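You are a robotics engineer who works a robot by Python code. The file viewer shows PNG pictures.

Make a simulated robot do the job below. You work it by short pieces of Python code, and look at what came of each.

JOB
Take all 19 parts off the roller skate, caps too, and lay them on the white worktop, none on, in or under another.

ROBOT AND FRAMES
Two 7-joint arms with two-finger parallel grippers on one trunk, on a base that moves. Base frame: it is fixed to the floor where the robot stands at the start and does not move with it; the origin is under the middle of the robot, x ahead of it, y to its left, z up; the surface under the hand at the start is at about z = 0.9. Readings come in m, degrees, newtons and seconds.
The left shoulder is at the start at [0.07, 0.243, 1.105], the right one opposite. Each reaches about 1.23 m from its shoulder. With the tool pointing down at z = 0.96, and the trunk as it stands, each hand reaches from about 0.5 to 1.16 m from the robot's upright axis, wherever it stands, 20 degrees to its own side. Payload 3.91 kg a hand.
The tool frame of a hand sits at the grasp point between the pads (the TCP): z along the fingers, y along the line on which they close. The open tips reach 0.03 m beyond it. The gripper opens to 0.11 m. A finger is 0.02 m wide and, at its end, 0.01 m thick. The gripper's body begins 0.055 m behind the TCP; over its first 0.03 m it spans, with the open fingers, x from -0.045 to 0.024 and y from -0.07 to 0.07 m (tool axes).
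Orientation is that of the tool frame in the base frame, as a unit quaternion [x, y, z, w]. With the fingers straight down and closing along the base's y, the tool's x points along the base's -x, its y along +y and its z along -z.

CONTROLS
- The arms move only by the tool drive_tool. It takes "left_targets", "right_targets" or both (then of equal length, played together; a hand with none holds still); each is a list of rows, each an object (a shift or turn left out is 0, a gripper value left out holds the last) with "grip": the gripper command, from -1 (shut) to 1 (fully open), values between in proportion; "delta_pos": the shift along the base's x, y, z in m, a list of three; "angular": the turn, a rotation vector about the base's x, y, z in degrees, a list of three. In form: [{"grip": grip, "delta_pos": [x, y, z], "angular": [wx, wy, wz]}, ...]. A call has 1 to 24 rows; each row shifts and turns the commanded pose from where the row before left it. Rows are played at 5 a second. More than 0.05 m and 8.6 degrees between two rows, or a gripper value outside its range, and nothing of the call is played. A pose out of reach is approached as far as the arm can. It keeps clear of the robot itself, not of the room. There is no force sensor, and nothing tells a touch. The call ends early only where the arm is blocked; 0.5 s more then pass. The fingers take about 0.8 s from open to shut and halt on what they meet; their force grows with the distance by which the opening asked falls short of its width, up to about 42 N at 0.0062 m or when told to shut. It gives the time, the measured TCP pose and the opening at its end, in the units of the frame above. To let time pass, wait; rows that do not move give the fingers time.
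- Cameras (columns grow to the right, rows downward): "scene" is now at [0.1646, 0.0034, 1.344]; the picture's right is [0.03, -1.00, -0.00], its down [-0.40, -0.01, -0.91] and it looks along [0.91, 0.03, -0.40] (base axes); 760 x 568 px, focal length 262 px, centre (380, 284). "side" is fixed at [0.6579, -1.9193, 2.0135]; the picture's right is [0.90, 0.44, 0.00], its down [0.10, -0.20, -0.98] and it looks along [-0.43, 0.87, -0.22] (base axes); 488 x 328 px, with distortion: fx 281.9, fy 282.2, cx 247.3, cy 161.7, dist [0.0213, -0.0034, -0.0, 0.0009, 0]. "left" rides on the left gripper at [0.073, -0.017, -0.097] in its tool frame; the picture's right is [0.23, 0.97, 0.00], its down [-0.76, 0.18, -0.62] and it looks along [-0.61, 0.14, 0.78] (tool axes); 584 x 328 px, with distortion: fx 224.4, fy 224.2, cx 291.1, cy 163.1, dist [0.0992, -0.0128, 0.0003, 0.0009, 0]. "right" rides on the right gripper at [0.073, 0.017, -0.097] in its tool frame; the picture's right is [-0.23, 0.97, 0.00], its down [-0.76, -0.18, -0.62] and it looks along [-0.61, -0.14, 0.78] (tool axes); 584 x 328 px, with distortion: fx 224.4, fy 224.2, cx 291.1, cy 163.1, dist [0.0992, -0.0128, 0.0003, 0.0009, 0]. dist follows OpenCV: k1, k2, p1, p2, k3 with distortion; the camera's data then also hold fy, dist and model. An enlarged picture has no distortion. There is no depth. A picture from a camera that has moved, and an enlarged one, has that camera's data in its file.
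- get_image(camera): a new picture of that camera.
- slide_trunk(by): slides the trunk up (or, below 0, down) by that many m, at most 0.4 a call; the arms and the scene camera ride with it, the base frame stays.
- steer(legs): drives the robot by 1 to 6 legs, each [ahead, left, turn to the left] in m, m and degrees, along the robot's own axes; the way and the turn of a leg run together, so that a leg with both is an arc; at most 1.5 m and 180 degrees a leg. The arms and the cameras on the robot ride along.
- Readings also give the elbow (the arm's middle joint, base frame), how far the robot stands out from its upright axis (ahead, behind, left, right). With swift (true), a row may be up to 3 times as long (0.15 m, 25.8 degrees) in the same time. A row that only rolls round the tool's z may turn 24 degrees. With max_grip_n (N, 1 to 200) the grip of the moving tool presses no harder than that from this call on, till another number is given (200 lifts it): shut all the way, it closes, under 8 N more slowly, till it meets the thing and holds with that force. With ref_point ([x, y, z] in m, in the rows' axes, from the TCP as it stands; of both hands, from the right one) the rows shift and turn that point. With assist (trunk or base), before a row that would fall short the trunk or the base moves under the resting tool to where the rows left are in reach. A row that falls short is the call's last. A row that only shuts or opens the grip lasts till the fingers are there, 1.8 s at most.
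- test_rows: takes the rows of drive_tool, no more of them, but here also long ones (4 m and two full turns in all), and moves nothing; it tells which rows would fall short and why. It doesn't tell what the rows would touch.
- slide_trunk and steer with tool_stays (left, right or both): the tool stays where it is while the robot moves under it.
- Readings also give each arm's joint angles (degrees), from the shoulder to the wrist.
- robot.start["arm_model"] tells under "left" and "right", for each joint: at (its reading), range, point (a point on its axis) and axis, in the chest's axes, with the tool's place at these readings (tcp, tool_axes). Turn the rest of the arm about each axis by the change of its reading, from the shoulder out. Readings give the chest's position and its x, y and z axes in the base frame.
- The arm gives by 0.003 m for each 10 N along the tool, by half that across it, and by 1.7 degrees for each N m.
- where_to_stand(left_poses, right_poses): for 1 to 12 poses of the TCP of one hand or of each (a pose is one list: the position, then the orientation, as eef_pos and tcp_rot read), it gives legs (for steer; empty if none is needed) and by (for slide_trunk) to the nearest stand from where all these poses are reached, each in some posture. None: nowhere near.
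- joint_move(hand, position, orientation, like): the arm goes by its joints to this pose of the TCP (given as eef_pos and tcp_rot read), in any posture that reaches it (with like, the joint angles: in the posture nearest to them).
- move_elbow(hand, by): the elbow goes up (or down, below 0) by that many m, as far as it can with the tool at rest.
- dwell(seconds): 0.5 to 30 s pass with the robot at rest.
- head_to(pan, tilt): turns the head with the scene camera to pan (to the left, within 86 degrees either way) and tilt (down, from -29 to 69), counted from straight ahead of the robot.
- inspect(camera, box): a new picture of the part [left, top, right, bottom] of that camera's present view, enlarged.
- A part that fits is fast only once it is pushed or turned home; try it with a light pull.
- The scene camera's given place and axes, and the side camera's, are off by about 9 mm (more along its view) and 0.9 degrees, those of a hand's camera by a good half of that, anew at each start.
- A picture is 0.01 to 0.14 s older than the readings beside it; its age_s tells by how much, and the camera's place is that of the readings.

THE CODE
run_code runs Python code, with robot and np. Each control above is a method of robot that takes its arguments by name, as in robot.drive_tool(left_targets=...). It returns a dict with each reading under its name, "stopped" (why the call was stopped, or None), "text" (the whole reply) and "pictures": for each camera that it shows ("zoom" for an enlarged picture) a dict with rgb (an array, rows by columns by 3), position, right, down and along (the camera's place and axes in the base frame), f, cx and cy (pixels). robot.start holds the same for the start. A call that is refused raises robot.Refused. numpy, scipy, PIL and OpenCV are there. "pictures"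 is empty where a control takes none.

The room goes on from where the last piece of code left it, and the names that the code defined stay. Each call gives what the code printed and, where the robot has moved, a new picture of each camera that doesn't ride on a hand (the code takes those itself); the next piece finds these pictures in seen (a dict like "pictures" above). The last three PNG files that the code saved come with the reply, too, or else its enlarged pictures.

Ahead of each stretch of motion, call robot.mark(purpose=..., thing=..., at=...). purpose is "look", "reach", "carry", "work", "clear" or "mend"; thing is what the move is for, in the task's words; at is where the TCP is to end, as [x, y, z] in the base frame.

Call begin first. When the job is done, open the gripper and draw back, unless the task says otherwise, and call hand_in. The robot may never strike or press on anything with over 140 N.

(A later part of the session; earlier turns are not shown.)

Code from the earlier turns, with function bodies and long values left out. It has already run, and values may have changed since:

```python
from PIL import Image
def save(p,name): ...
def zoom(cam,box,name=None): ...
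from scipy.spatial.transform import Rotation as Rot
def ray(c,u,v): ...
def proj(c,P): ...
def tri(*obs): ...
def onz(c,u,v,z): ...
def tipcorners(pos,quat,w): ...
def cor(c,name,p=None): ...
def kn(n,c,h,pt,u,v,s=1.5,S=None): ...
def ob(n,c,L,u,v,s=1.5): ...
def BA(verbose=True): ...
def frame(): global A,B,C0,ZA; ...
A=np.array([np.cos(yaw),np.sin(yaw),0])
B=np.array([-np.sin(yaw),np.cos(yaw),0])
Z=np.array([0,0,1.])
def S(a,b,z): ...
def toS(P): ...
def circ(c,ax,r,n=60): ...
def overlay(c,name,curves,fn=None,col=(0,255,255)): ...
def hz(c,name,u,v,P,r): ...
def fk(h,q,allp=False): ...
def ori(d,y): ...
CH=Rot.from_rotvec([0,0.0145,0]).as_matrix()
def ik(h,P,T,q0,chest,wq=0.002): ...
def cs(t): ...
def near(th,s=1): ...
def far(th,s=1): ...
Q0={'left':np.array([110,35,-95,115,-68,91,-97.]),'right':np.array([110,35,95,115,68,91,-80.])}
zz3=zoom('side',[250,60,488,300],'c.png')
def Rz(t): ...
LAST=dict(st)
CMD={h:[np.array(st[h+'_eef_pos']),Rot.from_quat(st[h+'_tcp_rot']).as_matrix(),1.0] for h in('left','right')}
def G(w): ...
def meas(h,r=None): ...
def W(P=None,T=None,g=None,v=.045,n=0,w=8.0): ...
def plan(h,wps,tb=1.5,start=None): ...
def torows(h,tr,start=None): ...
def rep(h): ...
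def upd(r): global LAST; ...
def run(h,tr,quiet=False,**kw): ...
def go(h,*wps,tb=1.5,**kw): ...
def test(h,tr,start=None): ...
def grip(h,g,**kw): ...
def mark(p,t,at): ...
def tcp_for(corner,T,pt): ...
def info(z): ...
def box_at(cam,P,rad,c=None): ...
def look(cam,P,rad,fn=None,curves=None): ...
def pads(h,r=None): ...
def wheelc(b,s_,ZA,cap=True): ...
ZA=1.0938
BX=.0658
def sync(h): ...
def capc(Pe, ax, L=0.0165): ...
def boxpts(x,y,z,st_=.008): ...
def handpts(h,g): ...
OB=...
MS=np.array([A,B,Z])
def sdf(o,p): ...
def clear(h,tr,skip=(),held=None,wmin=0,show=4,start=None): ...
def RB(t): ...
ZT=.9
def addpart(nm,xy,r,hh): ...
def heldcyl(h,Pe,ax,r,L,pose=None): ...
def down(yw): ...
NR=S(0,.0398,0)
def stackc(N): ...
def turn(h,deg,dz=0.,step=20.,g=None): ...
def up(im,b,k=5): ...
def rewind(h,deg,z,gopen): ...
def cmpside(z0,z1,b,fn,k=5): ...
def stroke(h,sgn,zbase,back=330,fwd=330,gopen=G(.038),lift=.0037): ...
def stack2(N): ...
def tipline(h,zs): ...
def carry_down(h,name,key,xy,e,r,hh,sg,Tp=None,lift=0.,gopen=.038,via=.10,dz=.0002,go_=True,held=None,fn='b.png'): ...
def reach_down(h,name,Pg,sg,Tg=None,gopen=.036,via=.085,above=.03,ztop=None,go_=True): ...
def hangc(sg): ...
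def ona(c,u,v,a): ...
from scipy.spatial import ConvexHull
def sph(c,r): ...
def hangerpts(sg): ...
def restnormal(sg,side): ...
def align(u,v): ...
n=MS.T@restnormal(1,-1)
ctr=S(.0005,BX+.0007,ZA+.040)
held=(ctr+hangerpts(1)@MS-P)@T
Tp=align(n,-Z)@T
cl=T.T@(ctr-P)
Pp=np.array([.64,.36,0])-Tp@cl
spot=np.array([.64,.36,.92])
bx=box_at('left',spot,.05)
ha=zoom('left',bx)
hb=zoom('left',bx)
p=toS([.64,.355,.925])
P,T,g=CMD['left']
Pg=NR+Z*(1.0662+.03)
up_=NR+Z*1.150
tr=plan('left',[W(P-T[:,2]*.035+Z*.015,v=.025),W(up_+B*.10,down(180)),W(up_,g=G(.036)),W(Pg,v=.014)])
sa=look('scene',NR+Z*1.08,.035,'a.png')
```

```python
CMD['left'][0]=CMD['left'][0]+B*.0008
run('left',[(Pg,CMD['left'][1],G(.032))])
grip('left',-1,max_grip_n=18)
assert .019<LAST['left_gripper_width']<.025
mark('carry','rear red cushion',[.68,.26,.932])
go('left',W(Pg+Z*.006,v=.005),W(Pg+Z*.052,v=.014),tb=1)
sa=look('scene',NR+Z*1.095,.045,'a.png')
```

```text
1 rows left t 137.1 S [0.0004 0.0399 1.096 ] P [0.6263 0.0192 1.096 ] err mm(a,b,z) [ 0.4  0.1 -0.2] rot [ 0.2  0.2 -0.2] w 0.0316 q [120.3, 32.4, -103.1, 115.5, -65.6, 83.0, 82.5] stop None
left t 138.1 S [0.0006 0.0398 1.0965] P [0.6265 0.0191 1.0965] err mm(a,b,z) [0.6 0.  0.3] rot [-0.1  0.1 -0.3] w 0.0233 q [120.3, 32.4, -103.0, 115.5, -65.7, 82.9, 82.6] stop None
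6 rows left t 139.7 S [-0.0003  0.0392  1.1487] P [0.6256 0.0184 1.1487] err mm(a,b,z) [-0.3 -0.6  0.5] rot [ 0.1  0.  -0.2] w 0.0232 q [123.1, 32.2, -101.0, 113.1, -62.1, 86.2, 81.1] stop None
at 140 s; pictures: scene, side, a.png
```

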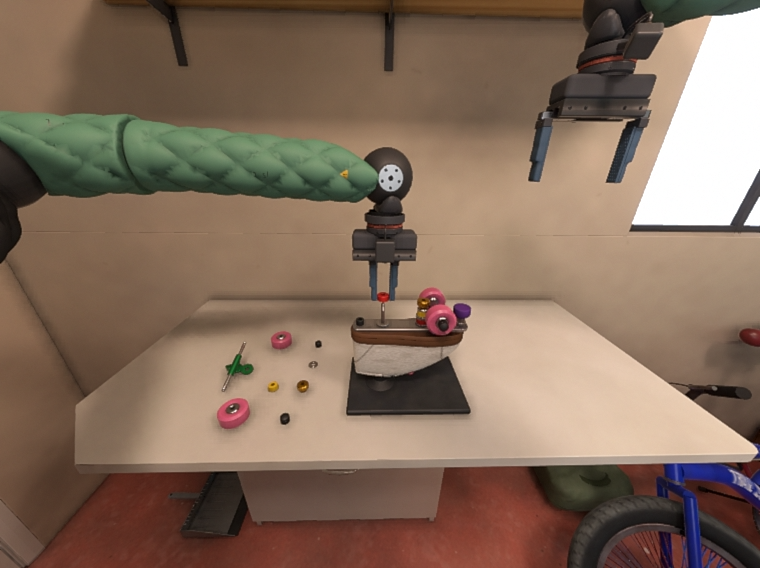

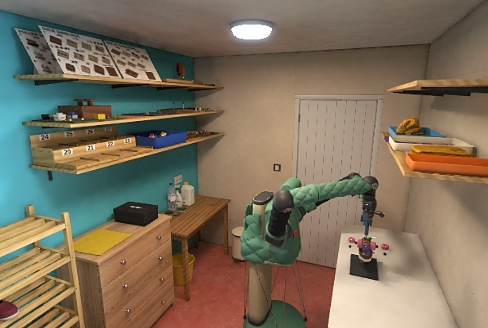

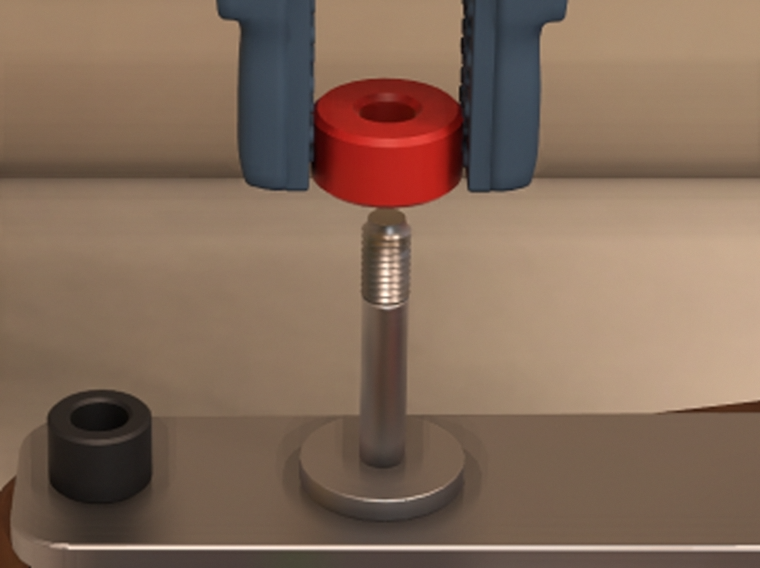

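```python
OB['stackR']=('cyl',(0,.04,1.062),2,.0135,.002)
carry_down('left','rear red cushion','redR',(.68,.26),.0324,.012,.013,1,gopen=.038,dz=-.0005)
P,T,g=CMD['left'];Prest=np.array([.64,.34,1.08])
mark('clear','rear red cushion',Prest)
go('left',W(P+Z*.05,v=.03),W(Prest,g=G(.06)))
chest=np.array(LAST['chest position']);print(chest)
for th in(48,52,56):
    T=near(th);Pc=tcp_for(S(-.056,-BX,ZA),T,[-.01,0,.03]);Pw=tcp_for(S(-.0295,-BX,ZA-.0015),T,[-.01,0,.03])
    for nm,P,T_ in[('pre',Pc-T[:,2]*.03,T),('out',Pw-A*.046,T),('place',np.array([.535,-.28,.93]),RB(90)@T),('place2',np.array([.535,-.38,.93]),RB(90)@T)]:
        q,e,m,el=ik('right',P,T_,Q0['right'],chest);print(th,nm,q.round(0),round(e,2),round(m,1),el.round(2))
for th in(48,52):
    T=far(th);Pc=tcp_for(S(.056,-BX,ZA),T,[.01,0,.03])
    for nm,P,T_ in[('pre',Pc-T[:,2]*.045,T),('out',Pc+A*.02,T),('place',np.array([.76,-.28,.93]),RB(-90)@T)]:
        q,e,m,el=ik('right',P,T_,Q0['right'],chest);print('far',th,nm,q.round(0),round(e,2),round(m,1),el.round(2))
```

```text
clear: [(('table', 'held'), np.float64(-0.5), 11), (('table', 'fing'), np.float64(1.9), 11), (('pinR', 'held'), np.float64(8.0), 0), (('pinR', 'fing'), np.float64(10.4), 0), (('t_hangR', 'fing'), np.float64(27.6), 9), (('t_hangR', 'body'), np.float64(31.9), 11)]
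12 rows left t 142.9 S [0.072  0.277  0.9323] P [0.6807 0.2608 0.9323] err mm(a,b,z) [0.8 0.7 0.4] rot [ 0.1  0.  -0.2] w 0.0232 q [111.1, 54.9, -113.1, 117.7, -82.3, 79.4, 63.6] stop None
left t 143.6 S [0.0721 0.2766 0.9323] P [0.6808 0.2604 0.9323] err mm(a,b,z) [0.8 0.3 0.4] rot [ 0.1  0.1 -0.2] w 0.0382 q [111.1, 54.8, -113.1, 117.7, -82.3, 79.5, 63.6] stop None
7 rows left t 145.9 S [0.0365 0.3591 1.081 ] P [0.6394 0.3401 1.081 ] err mm(a,b,z) [-0.6  0.1  1. ] rot [ 0.1 -0.1 -0.3] w 0.0598 q [122.0, 64.3, -108.0, 118.9, -73.4, 93.1, 56.7] stop None
[0.0081 0.0008 1.1043]
48 pre [ 125.   45.  -98.  143. -104.   84.  -84.] 0.01 0.6 [ 0.41 -0.6   1.33]
48 out [ 122.   45.  -98.  144. -107.   85.  -83.] 0.37 0.0 [ 0.42 -0.6   1.31]
48 place [ 112.   54. -122.  117.  -47.  101. -128.] 0.0 13.8 [ 0.4  -0.66  1.21]
48 place2 [ 117.   61. -129.  115.  -52.  107. -136.] 0.0 8.2 [ 0.33 -0.7   1.21]
52 pre [125.  45. -98. 141. -99.  83. -86.] 0.01 2.5 [ 0.41 -0.6   1.33]
52 out [ 123.   45.  -99.  143. -103.   83.  -85.] 0.01 1.2 [ 0.42 -0.6   1.32]
52 place [ 112.   52. -124.  116.  -44.  103. -128.] 0.0 12.3 [ 0.41 -0.65  1.22]
52 place2 [ 118.   60. -131.  114.  -49.  108. -137.] 0.0 6.7 [ 0.34 -0.69  1.22]
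56 pre [126.  45. -98. 140. -95.  83. -89.] 0.01 4.5 [ 0.41 -0.6   1.34]
56 out [123.  45. -99. 141. -98.  82. -87.] 0.01 2.9 [ 0.41 -0.6   1.32]
56 place [ 112.   51. -125.  114.  -41.  104. -129.] 0.0 10.8 [ 0.41 -0.64  1.22]
56 place2 [ 118.   58. -133.  113.  -46.  110. -137.] 0.01 5.2 [ 0.35 -0.69  1.22]
far 48 pre [ 124.   20. -125.   81.  -26.  108. -137.] 0.01 6.5 [ 0.51 -0.4   1.38]
far 48 out [ 122.   22. -123.   84.  -29.  106. -135.] 0.0 8.8 [ 0.52 -0.42  1.35]
far 48 place [  98.   63. -105.  124. -138.   60. -107.] 0.0 19.8 [ 0.35 -0.71  1.13]
far 52 pre [ 124.   22. -123.   83.  -30.  106. -135.] 0.0 8.8 [ 0.51 -0.41  1.38]
far 52 out [ 122.   24. -121.   85.  -32.  104. -133.] 0.0 10.9 [ 0.51 -0.43  1.35]
far 52 place [  96.   63. -103.  125. -144.   60. -104.] 0.0 18.9 [ 0.34 -0.71  1.12]
at 146 s; pictures: scene, side, b.png
```

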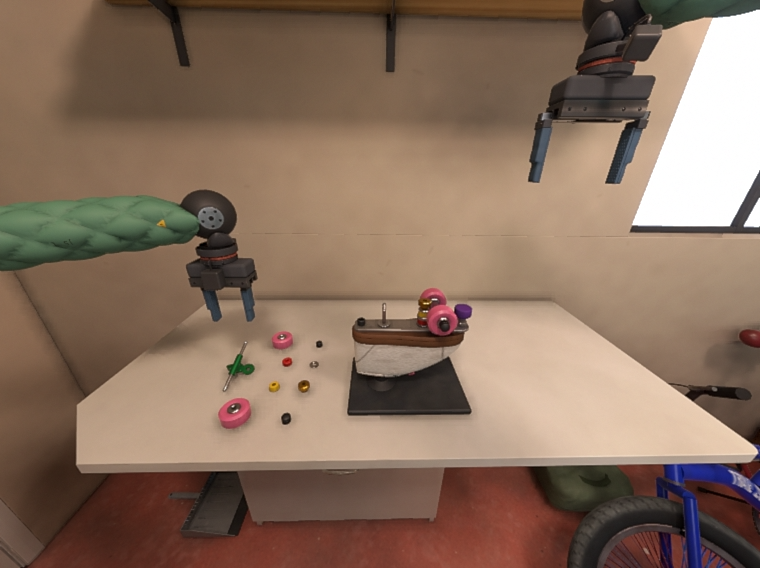

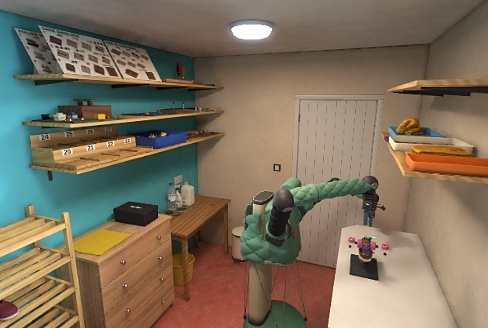

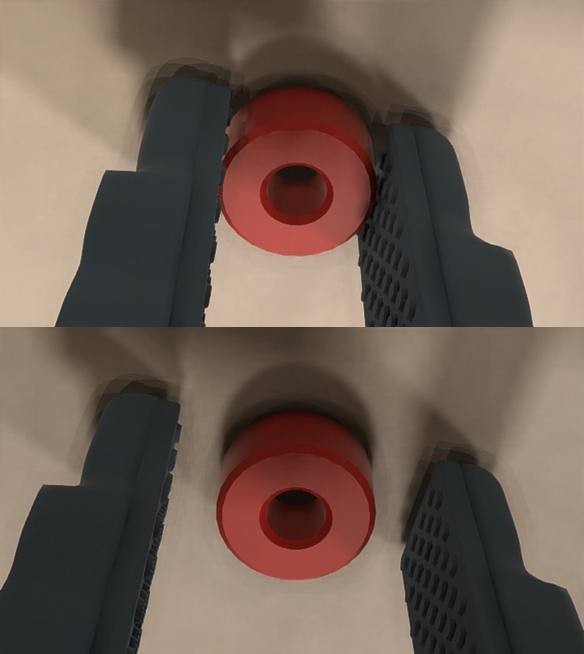

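```python
Tn=near(54)
Pg=tcp_for(S(-.0558,-BX,ZA-.0005),Tn,[-.01,0,.03])
qa=np.array(LAST['right_joint angles'])
def simj(Pt,Tt):
    qb,e,m,el=ik('right',Pt,Tt,Q0['right'],chest);print(qb.round(0),e,m)
    for f in np.linspace(0,1,9):
        p,t,pts=fk('right',qa*(1-f)+qb*f,True)
        print(round(f,2),'tcp',(chest+CH@p).round(2),'wrist',(chest+CH@pts[5]).round(2),'elbow',(chest+CH@pts[3]).round(2),'z',(CH@t)[:,2].round(2))
    return qb
Pj=Pg-Tn[:,2]*.05+Z*.05-B*.03;qb=simj(Pj,Tn)
# shelf: scene bracket foot and shelf underside
c=cor(robot.start['pictures']['scene'],'scene');cs2=cor(zz3,'side')
print(tri((c,392,17),(cs2,405,160)))
for uv in((337,110),(362,158),(487,166)):
    o,d=ray(cs2,*uv);print(uv,[ (o+d*(x-o[0])/d[0]).round(2) for x in(.76,.8)], [(o+d*(y-o[1])/d[1]).round(2) for y in(.6,-.6)])
o,d=ray(c,300,14);print([(o+d*(x-o[0])/d[0]).round(2) for x in(.8,1.05)])
```

```text
[131.  50. -95. 138. -89.  84. -95.] 0.004653260612497037 5.522620425131208
0.0 tcp [ 0.61 -0.27  1.37] wrist [ 0.61 -0.27  1.56] elbow [ 0.22 -0.58  1.5 ] z [ 0.  0. -1.]
0.12 tcp [ 0.56 -0.43  1.37] wrist [ 0.53 -0.44  1.56] elbow [ 0.1  -0.66  1.44] z [ 0.14  0.04 -0.99]
0.25 tcp [ 0.51 -0.53  1.32] wrist [ 0.47 -0.55  1.51] elbow [ 0.02 -0.72  1.35] z [ 0.23  0.12 -0.97]
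0.38 tcp [ 0.5  -0.56  1.25] wrist [ 0.45 -0.6   1.43] elbow [ 0.02 -0.77  1.23] z [ 0.29  0.22 -0.93]
0.5 tcp [ 0.53 -0.51  1.2 ] wrist [ 0.47 -0.57  1.37] elbow [ 0.07 -0.78  1.14] z [ 0.32  0.31 -0.89]
0.62 tcp [ 0.56 -0.42  1.18] wrist [ 0.5  -0.48  1.35] elbow [ 0.17 -0.78  1.11] z [ 0.34  0.36 -0.87]
0.75 tcp [ 0.57 -0.3   1.19] wrist [ 0.5  -0.36  1.35] elbow [ 0.27 -0.75  1.14] z [ 0.37  0.32 -0.87]
0.88 tcp [ 0.55 -0.19  1.2 ] wrist [ 0.47 -0.23  1.37] elbow [ 0.34 -0.7   1.22] z [ 0.45  0.21 -0.87]
1.0 tcp [ 0.52 -0.12  1.2 ] wrist [ 0.41 -0.13  1.36] elbow [ 0.36 -0.63  1.35] z [ 0.59  0.04 -0.81]
(array([0.9412, 0.0076, 1.6083]), array([0.0519, 0.0519]))
(337, 110) [array([0.76, 7.85, 0.71]), array([ 0.8 , 11.69,  0.2 ])] [array([0.68, 0.6 , 1.68]), array([ 0.67, -0.6 ,  1.84])]
(362, 158) [array([ 0.76, -0.54,  1.68]), array([0.8 , 0.01, 1.55])] [array([0.84, 0.6 , 1.4 ]), array([ 0.76, -0.6 ,  1.7 ])]
(487, 166) [array([ 0.76, -1.58,  1.94]), array([ 0.8 , -1.45,  1.91])] [array([1.42, 0.6 , 1.43]), array([ 1.06, -0.6 ,  1.71])]
[array([0.8 , 0.19, 1.61]), array([1.05, 0.26, 1.71])]
at 146 s; pictures: none, as the robot has not moved
```

```python
mark('reach','near front axle cap',Pg)
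try:
    r=robot.joint_move(hand='right',position=[float(x) for x in Pj],orientation=[float(x) for x in Rot.from_matrix(Tn).as_quat()],like=[float(x) for x in qb])
    upd(r);CMD['right']=[Pj,Tn,1.0];print(r['text']);rep('right')
except robot.Refused as e: print('refused',e)
```

```text
refused it found no way there; nothing moved
at 146 s; pictures: scene, side
```

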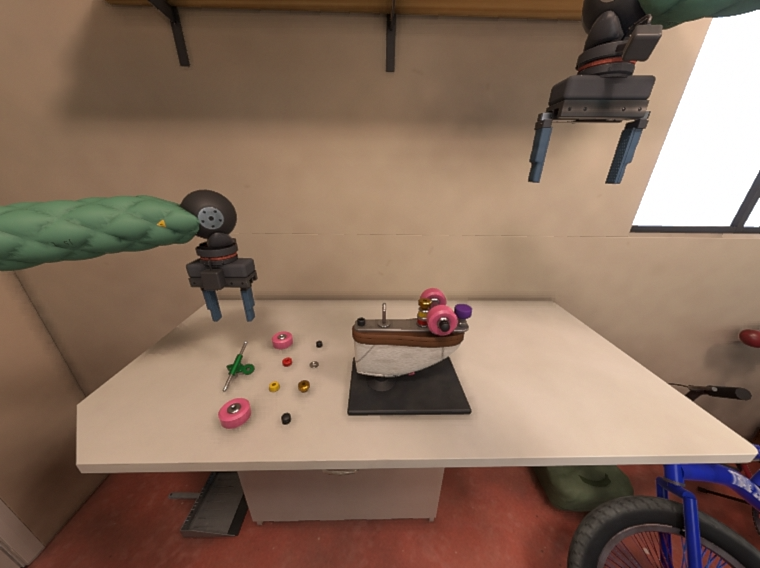

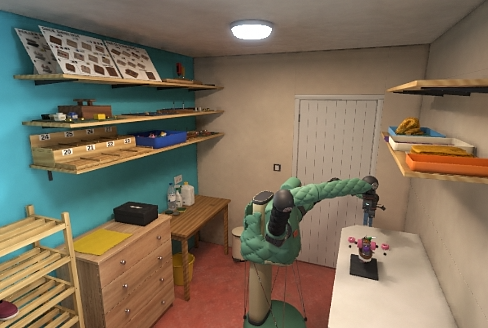

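```python
def RA(t): return Rot.from_rotvec(A*np.radians(t)).as_matrix()
qr=np.array([-50,138,70,115,-61,82,-114.])
def chk(nm,P,T_,h='right',q0=None):
    q,e,m,el=ik(h,P,T_,qr if q0 is None else q0,chest);print(nm,q.round(0),round(e,2),round(m,1),el.round(2))
T=near(54);Pc=tcp_for(S(-.056,-BX,ZA),T,[-.01,0,.03]);Pw=tcp_for(S(-.0295,-BX,ZA-.0015),T,[-.01,0,.03])
for nm,P,T_ in[('pre',Pc-T[:,2]*.03,T),('out',Pw-A*.046,T),('place',np.array([.535,-.28,.93]),RB(90)@T),('place2',np.array([.535,-.38,.93]),RB(90)@T),('place y',np.array([.535,-.30,.93]),Rz(-30)@RB(90)@T),('place2 y',np.array([.535,-.38,.93]),Rz(-30)@RB(90)@T)]: chk(nm,P,T_)
for rho in(30,45,60):
    T=RA(rho)@far(48);print(rho,T[:,2]);Pc=tcp_for(S(.056,-BX,ZA),T,[.01,0,.03])
    for nm,P,T_ in[('pre',Pc-T[:,2]*.045,T),('out',Pc+A*.02,T),('place',np.array([.76,-.28,.93]),RB(-90)@far(48))]: chk(nm,P,T_)
for nm,P in[('nut',S(0,-.04,1.134)),('nutup',S(0,-.04,1.16)),('red',S(0,-.04,1.096)),('toe',S(0,-.119,1.115)),('pl',np.array([.6,-.27,.93])),('pl',np.array([.68,-.27,.93])),('pl',np.array([.68,-.35,.93]))]: chk(nm,P,down(0))
```

```text
pre [-44. 136.  72. 141. -95.  75. -87.] 0.01 3.5 [ 0.37 -0.59  1.39]
out [-46. 137.  70. 142. -98.  74. -84.] 0.01 2.0 [ 0.38 -0.59  1.39]
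place [ -55.  137.   37.  115.  -37.   95. -139.] 0.0 10.2 [ 0.42 -0.6   1.31]
place2 [ -49.  131.   28.  113.  -42.   99. -147.] 0.0 15.6 [ 0.37 -0.64  1.32]
place y [ -50.  128.   30.  115.  -26.   83. -126.] 0.0 16.4 [ 0.36 -0.65  1.31]
place2 y [ -46.  122.   26.  112.  -31.   90. -129.] 0.0 19.7 [ 0.31 -0.69  1.29]
30 [-0.694   0.3228 -0.6436]
pre [ -66.  147.   70.   84.  -22.  101. -146.] 0.54 0.0 [ 0.51 -0.51  1.28]
out [ -66.  147.   68.   87.  -22.   97. -147.] 0.97 0.0 [ 0.51 -0.51  1.28]
place [ -51.  129.   37.  124. -140.   46.  -86.] 0.0 14.6 [ 0.37 -0.65  1.3 ]
45 [-0.705   0.4763 -0.5255]
pre [ -64.  146.   63.   84.  -11.   96. -161.] 0.01 1.0 [ 0.5  -0.52  1.29]
out [ -65.  147.   63.   86.  -11.   93. -161.] 0.01 0.3 [ 0.5  -0.51  1.29]
place [ -51.  129.   37.  124. -140.   46.  -86.] 0.0 14.6 [ 0.37 -0.65  1.3 ]
60 [-0.7134  0.5941 -0.3716]
pre [ -66.  144.   62.   85.   -3.   94. -172.] 0.11 0.0 [ 0.49 -0.54  1.27]
out [ -66.  145.   61.   87.   -2.   90. -172.] 0.49 0.0 [ 0.5  -0.53  1.27]
place [ -51.  129.   37.  124. -140.   46.  -86.] 0.0 14.6 [ 0.37 -0.65  1.3 ]
nut [ -54.  145.   73.  114.  -62.   84. -111.] 0.01 2.4 [ 0.45 -0.53  1.36]
nutup [ -53.  145.   75.  113.  -61.   86. -112.] 0.01 2.4 [ 0.45 -0.53  1.37]
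red [ -56.  145.   71.  116.  -64.   80. -111.] 0.01 2.3 [ 0.46 -0.53  1.35]
toe [ -49.  138.   64.  117.  -62.   81. -118.] 0.0 8.9 [ 0.4  -0.58  1.37]
pl [ -46.  129.   39.  127.  -76.   64. -123.] 0.0 16.9 [ 0.35 -0.65  1.33]
pl [ -50.  133.   41.  117.  -73.   64. -130.] 0.0 13.7 [ 0.39 -0.62  1.33]
pl [ -47.  127.   36.  115.  -74.   66. -137.] 0.0 19.4 [ 0.34 -0.66  1.32]
at 146 s; pictures: none, as the robot has not moved
```

```python
def flipsim(Pa,Ta,Pb,Tb,qa0=qr,qb0=None):
    qa_,_,_,_=ik('right',Pa,Ta,qa0,chest,wq=.01)
    best=[]
    for j1 in(95,105,115,125):
        q0=Q0['right'].copy();q0[0]=j1;q0[2]=-100-(j1-115)*1.2
        qb_,e,m,_=ik('right',Pb,Tb,q0,chest,wq=.02);dev=[];zs_=[]
        for f in np.linspace(0,1,21):
            p=chest+CH@fk('right',qa_*(1-f)+qb_*f)[0];u=(Pb-Pa)/np.linalg.norm(Pb-Pa);t=np.clip((p-Pa)@u,0,np.linalg.norm(Pb-Pa));dev.append(np.linalg.norm(p-Pa-u*t));zs_.append(p[2])
        print(qa_.round(0),qb_.round(0),round(m),'dev',round(max(dev),3),'zmin',round(min(zs_),3))
Tf=far(48);Pb=tcp_for(S(.056,-BX,ZA),Tf,[.01,0,.03])-Tf[:,2]*.05-B*.05
for y in(-.40,-.48):
    flipsim(np.array([.55,y,1.02]),far(40),Pb,Tf)
```

```text
[ -50.  121.   44.  112.  -44.  113. -139.] [ 117.   28. -112.   81.  -35.  115. -130.] 0 dev 0.217 zmin 0.904
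[ -50.  121.   44.  112.  -44.  113. -139.] [ 117.   28. -112.   81.  -35.  115. -131.] 0 dev 0.217 zmin 0.904
[ -50.  121.   44.  112.  -44.  113. -139.] [ 117.   28. -112.   81.  -35.  115. -131.] 0 dev 0.217 zmin 0.904
[ -50.  121.   44.  112.  -44.  113. -139.] [ 117.   28. -112.   81.  -35.  115. -131.] 0 dev 0.217 zmin 0.903
[ -41.  119.   32.  109.  -48.  115. -149.] [ 117.   28. -112.   81.  -35.  115. -130.] 0 dev 0.173 zmin 0.889
[ -41.  119.   32.  109.  -48.  115. -149.] [ 117.   28. -112.   81.  -35.  115. -131.] 0 dev 0.173 zmin 0.889
[ -41.  119.   32.  109.  -48.  115. -149.] [ 117.   28. -112.   81.  -35.  115. -131.] 0 dev 0.173 zmin 0.889
[ -41.  119.   32.  109.  -48.  115. -149.] [ 117.   28. -112.   81.  -35.  115. -131.] 0 dev 0.173 zmin 0.888
at 146 s; pictures: none, as the robot has not moved
```

```python
Tf=far(48,-1)
P,T,g=CMD['left']
Pg=tcp_for(S(.0553,-BX,ZA-.001),Tf,[-.01,0,.03]);Ppre=Pg-Tf[:,2]*.022
print('lead corner check',toS(Pg+Tf@np.array([-.01,0,.03])),toS(Pg+Tf@np.array([.01,0,.03])))
tr=plan('left',[W(Pg-Tf[:,2]*.05+B*.10+Z*.01,Tf,G(.036)),W(Pg-Tf[:,2]*.042),W(Ppre,v=.02)])
clear('left',tr,show=6)
t2_=plan('left',[W(Pg),W(Pg+A*.02)],start=tr[-1]);test('left',tr+t2_)
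ql=np.array(LAST['left_joint angles'])
chk('pre',Pg-Tf[:,2]*.042,Tf,'left',ql);chk('out',Pg+A*.02,Tf,'left',ql)
Tp=Rz(-60)@RB(-90)@Tf
for xy in((.84,-.03),(.84,.06)):
    Pp=np.array([*xy,ZT])-Tp@np.array([-.01,0,.03])+Z*.003;chk('place',Pp,Tp,'left',ql)
    s0=t2_[-1];t3_=plan('left',[W(s0[0]+A*.05+B*.03,Rot.from_matrix([Tf,Tp]).mean([.8,.2]).as_matrix()),W(Pp+Z*.035,Tp),W(Pp,v=.012)],start=s0);print(len(t3_));clear('left',t3_,start=s0,wmin=.054,show=6)
```

```text
lead corner check [ 0.0553 -0.0658  1.0928] [ 0.0702 -0.0658  1.0794]
clear: [(('capFF', 'fing'), np.float64(13.2), 12), (('wheelFF', 'fing'), np.float64(15.7), 12), (('axleF', 'fing'), np.float64(23.0), 12), (('hangerF', 'fing'), np.float64(47.1), 12), (('wall', 'body'), np.float64(56.1), 9), (('stackF', 'fing'), np.float64(56.6), 12)]
16 every row is in reach
pre [ 118.   11. -115.   74.  -22.  104.   59.] 0.0 11.5 [0.55 0.31 1.34]
out [ 115.   12. -114.   76.  -25.  101.   61.] 0.0 13.6 [0.56 0.32 1.32]
place [  95.   37. -101.  104. -103.   35.   19.] 0.0 39.9 [0.52 0.54 1.13]
18
clear: [(('table', 'fing'), np.float64(3.0), 17), (('capFF', 'fing'), np.float64(18.1), 0), (('boot', 'body'), np.float64(24.9), 13), (('wheelFF', 'fing'), np.float64(25.6), 0), (('stand', 'body'), np.float64(27.7), 17), (('axleF', 'fing'), np.float64(29.0), 0)]
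place [  94.   45. -100.  106.  -95.   34.    8.] 0.0 38.1 [0.48 0.6  1.13]
18
clear: [(('table', 'fing'), np.float64(3.0), 17), (('capFF', 'fing'), np.float64(18.1), 0), (('wheelFF', 'fing'), np.float64(25.6), 0), (('axleF', 'fing'), np.float64(29.0), 0), (('stand', 'body'), np.float64(32.3), 17), (('table', 'body'), np.float64(33.9), 17)]
at 146 s; pictures: scene, side
```

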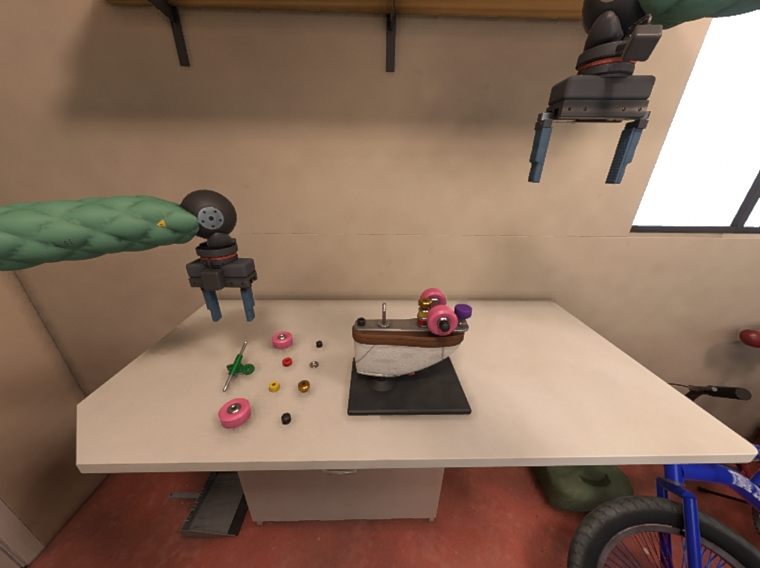

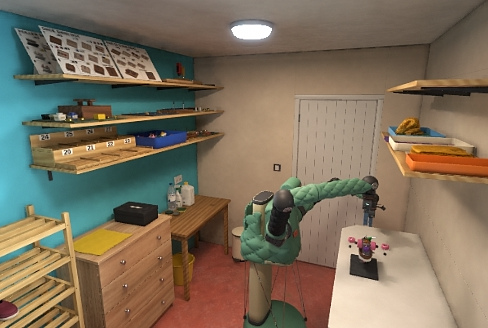

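```python
mark('reach','far front axle cap',Pg)
run('left',tr)
h4=look('left',S(.055,-BX,ZA),.04,'a.png',wheelc(-BX,1,ZA))
h2=look('side',S(.05,-BX,ZA),.05,'b.png',pads('left')+wheelc(-BX,1,ZA))
```

```text
13 rows left t 149.6 S [ 0.0984 -0.0663  1.1248] P [ 0.7316 -0.0798  1.1248] err mm(a,b,z) [ 0.9 -0.5  0. ] rot [ 0.  -0.1 -0.2] w 0.0361 q [111.2, 15.2, -103.7, 78.4, -30.4, 104.1, 67.8] stop None
at 150 s; pictures: scene, side, a.png, b.png
```

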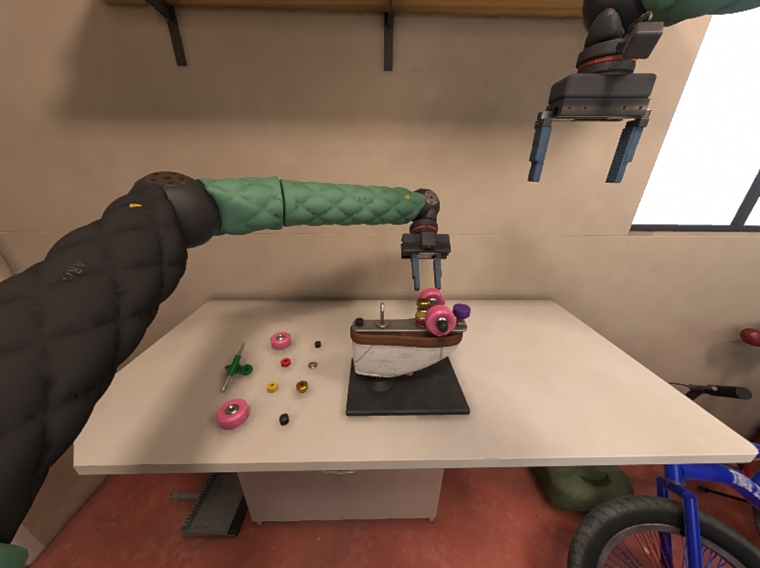

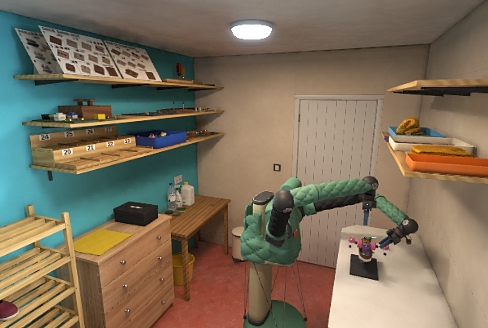

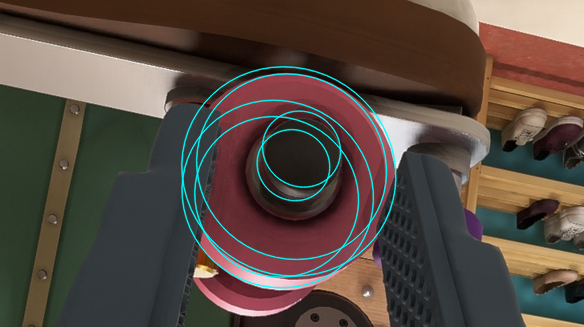

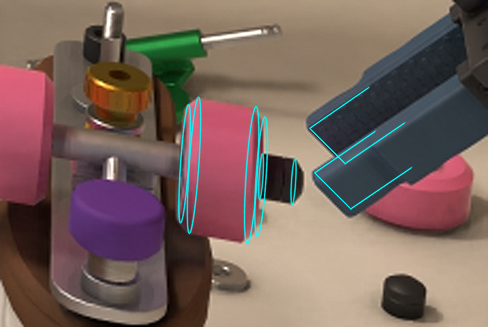

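```python
Pg=tcp_for(S(.0555,-BX-.001,ZA-.0005),Tf,[-.01,0,.03])
go('left',W(Pg,g=G(.03),v=.012),tb=1)
grip('left',-1,max_grip_n=200)
assert .014<LAST['left_gripper_width']<.02
mark('work','far front axle cap',Pg+A*.018)
go('left',W(Pg+A*.005,v=.003),W(Pg+A*.018,v=.008),tb=1)
P,T,_=CMD['left'];corner=P+T@np.array([-.01,0,.03]);Pe=corner-A*.0028;Pe[2]=ZA
h2=look('side',S(.07,-BX,ZA+.005),.03,'b.png',capc(Pe,A,.015)+pads('left'))
h5=look('left',S(.075,-BX,ZA),.025,'c.png',capc(Pe,A,.015))
```

```text
3 rows left t 151.1 S [ 0.0849 -0.0648  1.1093] P [ 0.718  -0.0792  1.1093] err mm(a,b,z) [1.9 2.  0.4] rot [ 0.1  0.1 -0.2] w 0.0313 q [110.7, 15.9, -103.9, 81.3, -30.7, 102.1, 68.8] stop None
left t 151.7 S [ 0.0846 -0.0656  1.1095] P [ 0.7178 -0.08    1.1095] err mm(a,b,z) [1.6 1.2 0.6] rot [-0.3  0.2 -0.2] w 0.0169 q [110.6, 16.0, -103.7, 81.3, -30.6, 101.9, 68.6] stop None
5 rows left t 153.8 S [ 0.1022 -0.067   1.1086] P [ 0.7354 -0.0802  1.1086] err mm(a,b,z) [ 1.2 -0.2 -0.3] rot [-0.2  0.2 -0.2] w 0.0169 q [110.0, 15.0, -103.8, 78.2, -31.2, 103.5, 67.3] stop None
at 154 s; pictures: scene, side, b.png, c.png
```

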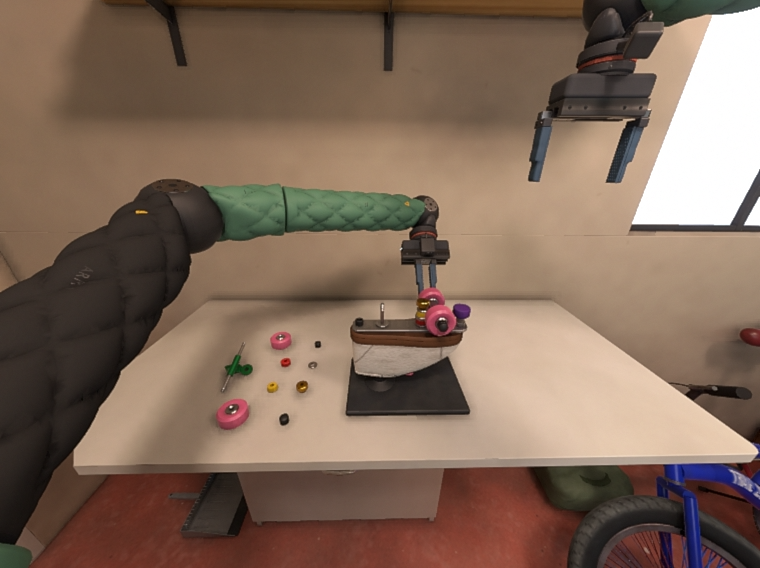

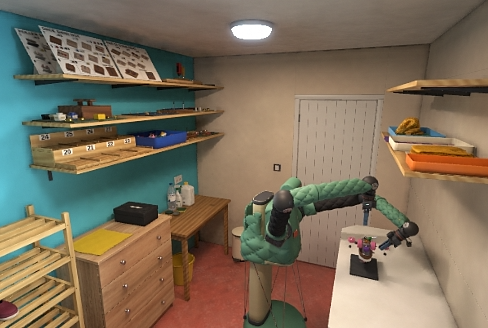

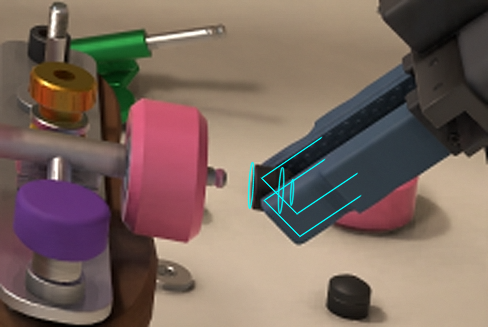

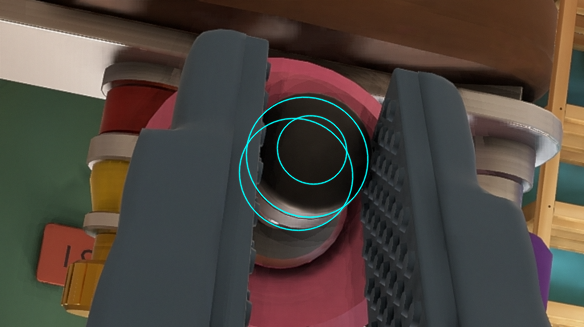

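```python
del OB['capFF']
P,T,_=CMD['left'];Pe=corner-A*.0026;Pe[2]=ZA;e_t=T.T@(Pe-P);e_t[1]=0;held=heldcyl('left',Pe,A,.009,.015)
Tp=Rz(-70)@RB(-90)@T;spot=np.array([.84,-.02,ZT-.0008]);Pp=spot-Tp@e_t
def mixT(Ta,Tb,f): return Rot.from_rotvec(Rot.from_matrix(Tb@Ta.T).as_rotvec()*f).as_matrix()@Ta
tr=plan('left',[W(P+A*.05+B*.025-Z*.01,mixT(T,Tp,.22)),W(Pp+Z*.035,Tp),W(Pp,v=.012)])
clear('left',tr,held=held,wmin=.018,show=7);test('left',tr)
mark('carry','far front axle cap',Pp)
run('left',tr)
bx=box_at('left',spot+Z*.007,.025);ha=zoom('left',bx);save(ha,'a.png')
h2=look('side',spot+Z*.01,.03,'b.png')
```

```text
clear: [(('table', 'held'), np.float64(-0.8), 18), (('table', 'fing'), np.float64(1.8), 18), (('axleF', 'held'), np.float64(13.9), 0), (('axleF', 'fing'), np.float64(17.3), 0), (('wheelFF', 'held'), np.float64(19.4), 0), (('wheelFF', 'fing'), np.float64(22.0), 0), (('table', 'body'), np.float64(32.7), 18)]
19 every row is in reach
19 rows left t 158.0 S [ 0.2066 -0.      0.929 ] P [ 0.8348 -0.0059  0.929 ] err mm(a,b,z) [ 1.   0.2 -0.3] rot [ 0.1  0.1 -0.1] w 0.0169 q [90.7, 38.8, -95.5, 102.6, -88.3, 36.9, -3.6] stop None
at 158 s; pictures: scene, side, a.png, b.png
```

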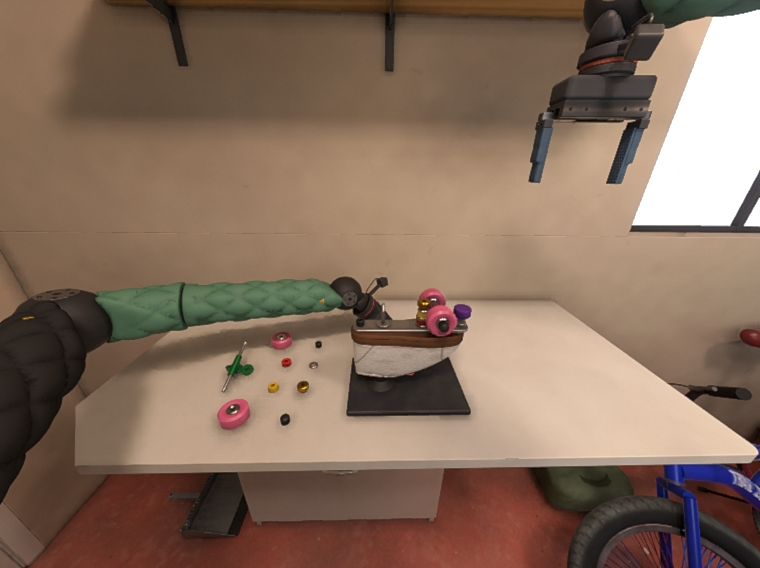

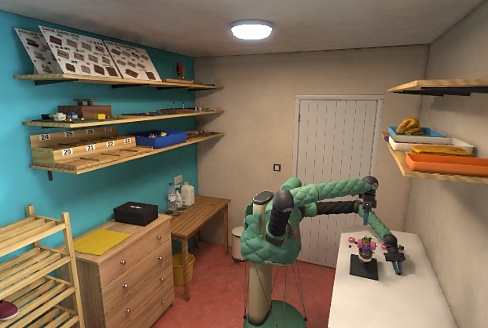

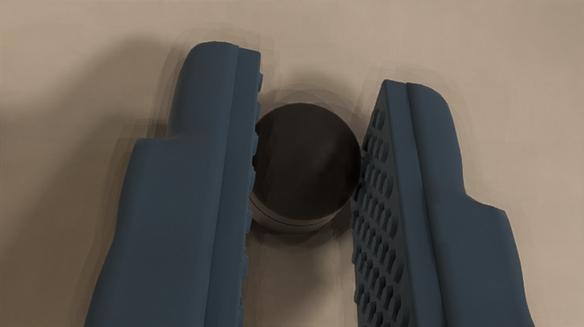

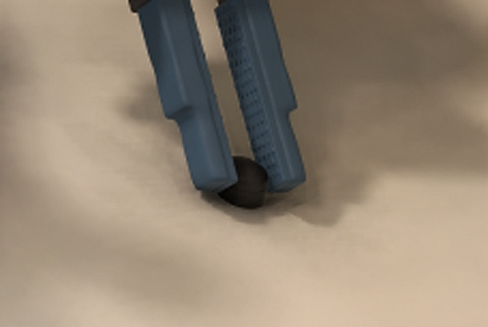

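```python
mark('clear','far front axle cap',Pp+Z*.05)
grip('left',G(.034))
h3=look('side',spot+Z*.01,.03);Image.fromarray(np.hstack([h2['rgb'],h3['rgb']])).save('c.png')
addpart('capFF',spot,.009,.016)
P,T,g=CMD['left']
Pg=tcp_for(S(.0285,-BX-.001,ZA-.0015),Tf,[-.01,0,.03])
tr=plan('left',[W(P+Z*.04,v=.03),W(Pg-Tf[:,2]*.05+A*.05+B*.02,mixT(Tf,T,.22),G(.07)),W(Pg-Tf[:,2]*.045,Tf),W(Pg,v=.018)])
clear('left',tr,show=6);test('left',tr)
mark('reach','far front wheel',Pg)
run('left',tr)
h4=look('left',S(.04,-BX,ZA),.05,'a.png',wheelc(-BX,1,ZA,False)+pads('left'))
h2=look('side',S(.04,-BX,ZA),.05,'b.png')
```

```text
left t 158.7 S [ 0.2069 -0.0003  0.9289] P [ 0.8351 -0.0062  0.9289] err mm(a,b,z) [ 1.3 -0.1 -0.4] rot [ 0.1  0.1 -0.1] w 0.0338 q [90.7, 38.8, -95.5, 102.5, -88.2, 37.0, -3.7] stop None
clear: [(('table', 'fing'), np.float64(7.0), 0), (('wheelFF', 'fing'), np.float64(7.0), 17), (('t_capFF', 'fing'), np.float64(8.0), 0), (('toe', 'fing'), np.float64(11.7), 18), (('stackF', 'fing'), np.float64(16.2), 18), (('plate', 'fing'), np.float64(26.7), 18)]
19 every row is in reach
19 rows left t 163.0 S [ 0.0562 -0.068   1.107 ] P [ 0.6896 -0.0845  1.107 ] err mm(a,b,z) [ 0.2 -1.2 -0.9] rot [-0.   0.1 -0.3] w 0.0699 q [111.4, 16.9, -103.6, 85.5, -30.1, 99.6, 70.6] stop None
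at 163 s; pictures: scene, side, c.png, a.png, b.png
```

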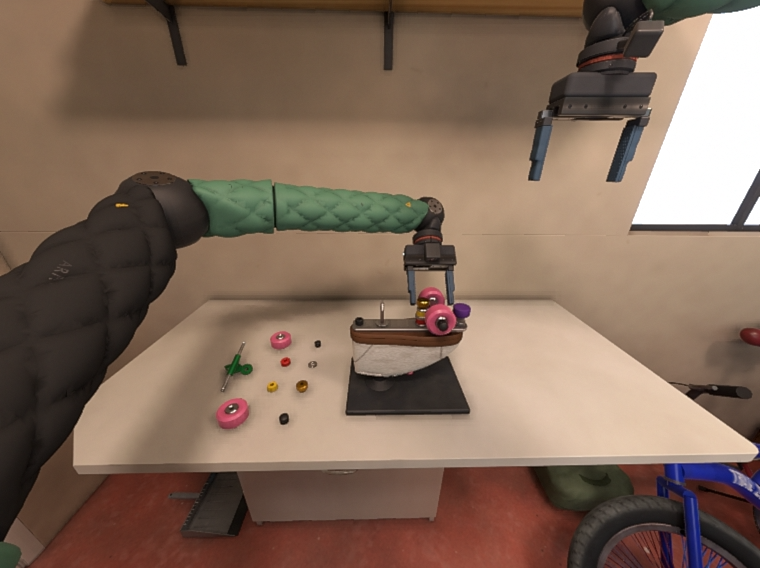

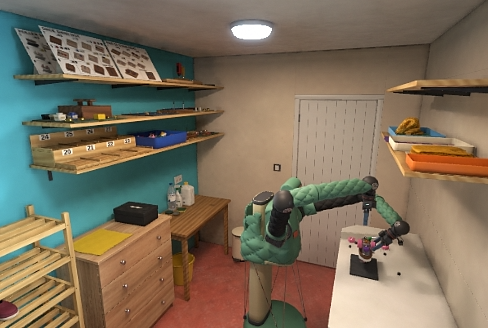

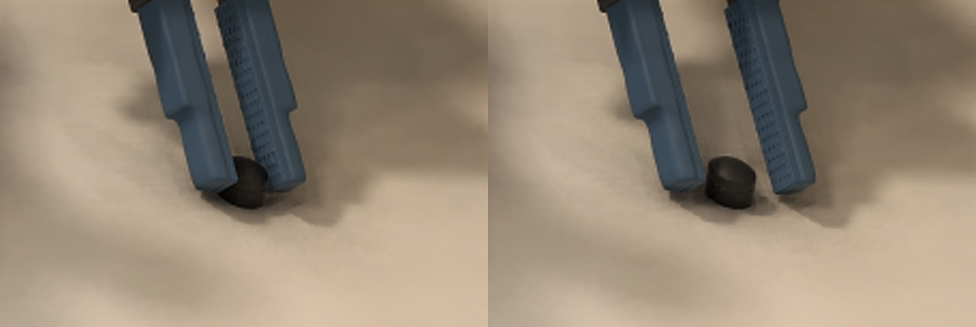

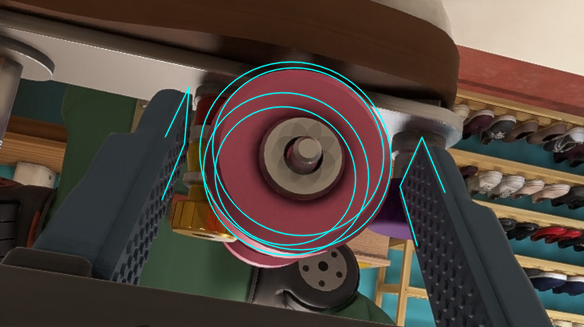

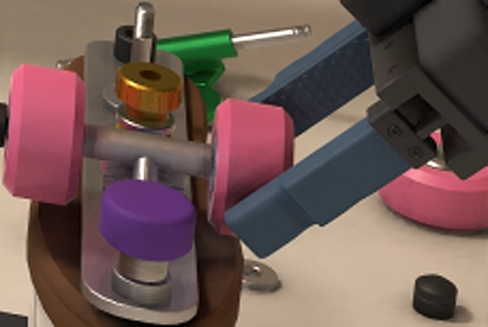

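```python
grip('left',-1)
assert .050<LAST['left_gripper_width']<.056
mark('work','far front wheel',Pg+A*.046)
go('left',W(Pg+A*.005,v=.005),W(Pg+A*.046,v=.014),tb=1)
h2=look('side',S(.07,-BX,ZA),.05,'b.png',[c+A*.046 for c in wheelc(-BX,1,ZA,False)]+pads('left'))
del OB['wheelFF']
P,T,_=CMD['left'];Pe=S(.0250+.046,-BX-.001,ZA);e_t=T.T@(Pe-P);held=heldcyl('left',Pe,A,.027,.0285)
Tp=Rz(-70)@RB(-90)@T;spot=np.array([.84,.07,ZT-.0005]);Pp=spot-Tp@e_t
tr=plan('left',[W(P+A*.05+B*.035-Z*.005,mixT(T,Tp,.22)),W(Pp+Z*.035,Tp),W(Pp,v=.012)])
clear('left',tr,held=held,wmin=.054,show=8);test('left',tr)
```

```text
left t 164.1 S [ 0.056  -0.0669  1.1086] P [ 0.6893 -0.0834  1.1086] err mm(a,b,z) [-0.1 -0.1  0.7] rot [ 0.2  0.1 -0.3] w 0.0528 q [111.3, 16.9, -103.6, 85.5, -30.0, 99.8, 70.8] stop None
5 rows left t 165.6 S [ 0.1023 -0.0678  1.1078] P [ 0.7356 -0.081   1.1078] err mm(a,b,z) [ 0.3 -1.  -0.1] rot [ 0.1  0.1 -0.3] w 0.0528 q [110.4, 14.8, -104.4, 78.2, -31.0, 103.5, 67.2] stop None
clear: [(('table', 'held'), np.float64(-0.5), 18), (('table', 'fing'), np.float64(3.0), 18), (('axleF', 'held'), np.float64(14.0), 0), (('axleF', 'fing'), np.float64(28.7), 0), (('boot', 'held'), np.float64(31.7), 0), (('table', 'body'), np.float64(33.9), 18), (('t_capRF', 'body'), np.float64(38.8), 18), (('stand', 'body'), np.float64(43.4), 18)]
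19 every row is in reach
at 166 s; pictures: scene, side, b.png
```

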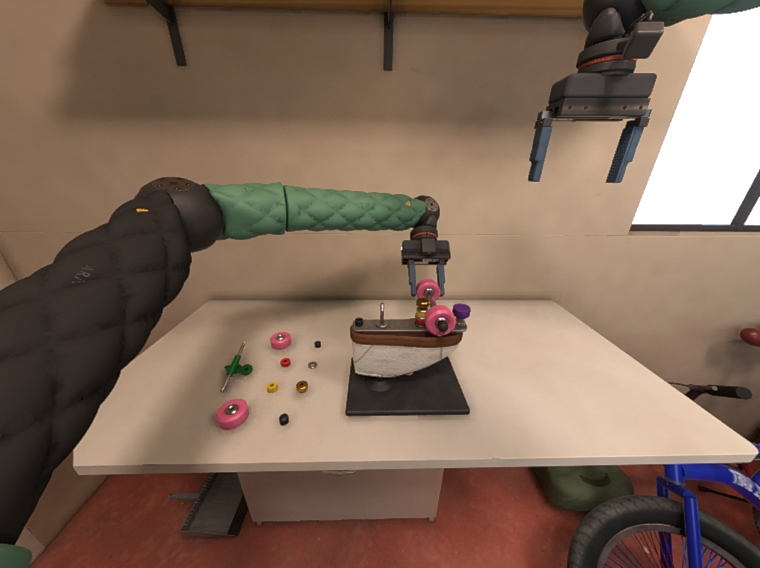

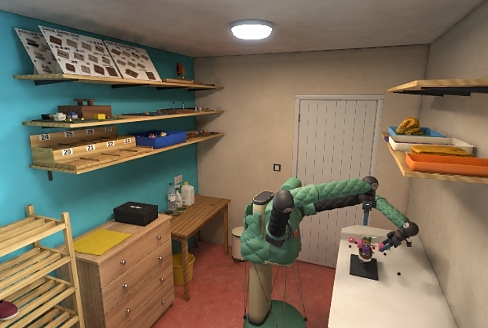

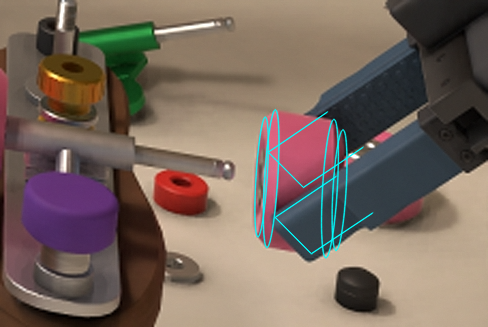

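```python
mark('carry','far front wheel',Pp)
run('left',tr)
h2=look('side',spot+Z*.01,.03)
Prest=np.array([.78,.26,1.07])
mark('clear','far front wheel',Prest)
grip('left',G(.068))
h3=look('side',spot+Z*.01,.03);Image.fromarray(np.hstack([h2['rgb'],h3['rgb']])).save('c.png')
addpart('wheelFF',spot,.027,.029)
P,T,g=CMD['left']
tr=plan('left',[W(P+Z*.05,v=.03),W(Prest)]);clear('left',tr);run('left',tr)
# right hand to near front cap
Tn=near(54)
Pg=tcp_for(S(-.0560,-BX,ZA-.0007),Tn,[-.01,0,.03]);Ppre=Pg-Tn[:,2]*.025
tr=plan('right',[W(Ppre-Tn[:,2]*.025+Z*.015-B*.015,Tn,G(.036)),W(Ppre,v=.025)])
clear('right',tr,show=6)
t2_=plan('right',[W(Pg),W(Pg-A*.02)],start=tr[-1]);test('right',tr+t2_)
```

```text
19 rows left t 170.0 S [0.2131 0.0909 0.9305] P [0.8348 0.0852 0.9305] err mm(a,b,z) [ 0.7  2.3 -0. ] rot [ 0.2  0.  -0.2] w 0.0528 q [89.0, 46.8, -92.8, 103.9, -81.5, 39.5, -14.2] stop None
left t 170.8 S [0.2131 0.0884 0.9318] P [0.8349 0.0827 0.9318] err mm(a,b,z) [ 0.6 -0.2  1.3] rot [ 0.3  0.1 -0.1] w 0.0677 q [89.4, 46.7, -93.2, 103.8, -81.2, 39.3, -14.2] stop None
clear: [(('t_wheelFF', 'fing'), np.float64(6.9), 1), (('table', 'fing'), np.float64(8.0), 0), (('table', 'body'), np.float64(38.8), 0), (('t_capRF', 'body'), np.float64(42.5), 0)]
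8 rows left t 173.5 S [0.169  0.2678 1.0705] P [0.7781 0.2585 1.0705] err mm(a,b,z) [-2.  -1.4  0.5] rot [0.1 0.  0. ] w 0.0677 q [94.9, 63.9, -85.2, 108.7, -66.2, 53.4, -26.0] stop None
clear: [(('capFN', 'fing'), np.float64(16.2), 9), (('wheelFN', 'fing'), np.float64(16.4), 9), (('axleF', 'fing'), np.float64(25.9), 9), (('hangerF', 'fing'), np.float64(48.8), 9), (('stackF', 'fing'), np.float64(57.2), 9), (('toe', 'fing'), np.float64(59.1), 9)]
13 every row is in reach
at 173 s; pictures: scene, side, c.png
```

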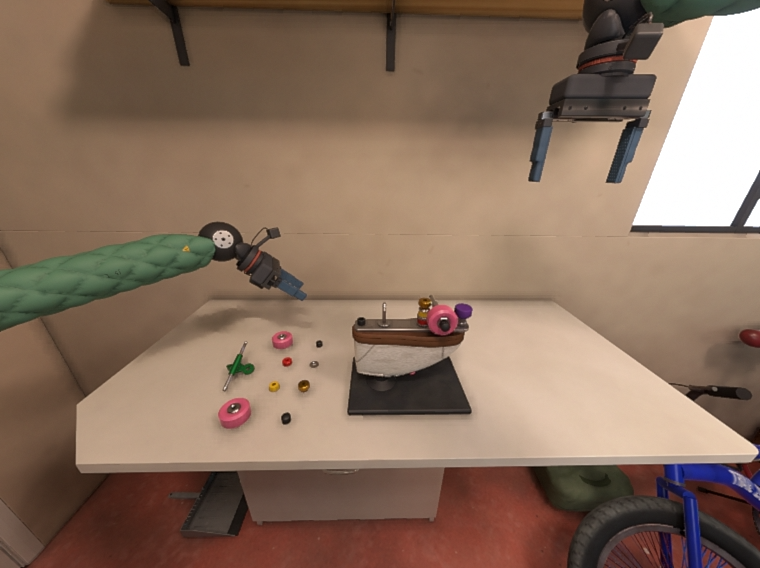

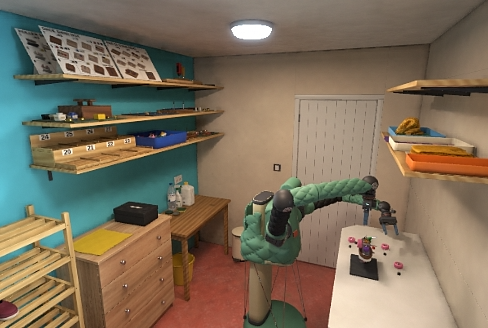

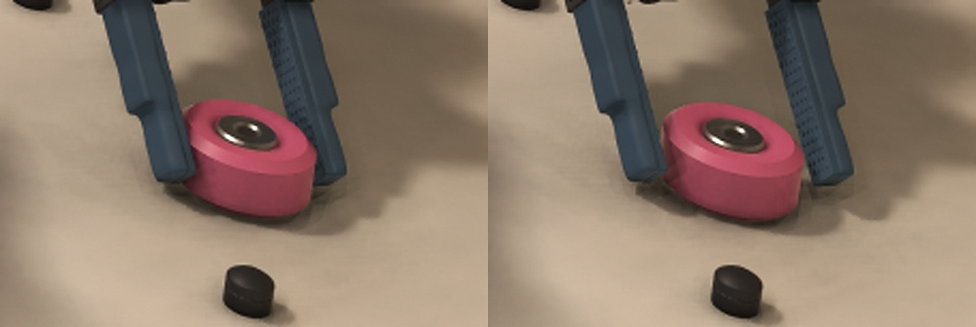

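```python
print('right now',LAST['right_eef_pos'],CMD['right'][0])
mark('reach','near front axle cap',Pg)
run('right',tr)
h4=look('right',S(-.055,-BX,ZA),.04,'a.png',wheelc(-BX,-1,ZA)+pads('right'));save(h4,'c.png')
h2=look('side',S(-.05,-BX,ZA),.05,'b.png',pads('right')+wheelc(-BX,-1,ZA))
```

```text
right now [0.6223, -0.2721, 1.3656] [ 0.6219 -0.2748  1.3647]
10 rows right t 176.6 S [-0.0969 -0.0654  1.1331] P [ 0.5367 -0.0928  1.1331] err mm(a,b,z) [-0.5  0.4  1.4] rot [0.  0.1 0.2] w 0.0359 q [-32.4, 140.2, 59.5, 141.3, -92.8, 64.5, -85.6] stop None
at 177 s; pictures: scene, side, a.png, c.png, b.png
```

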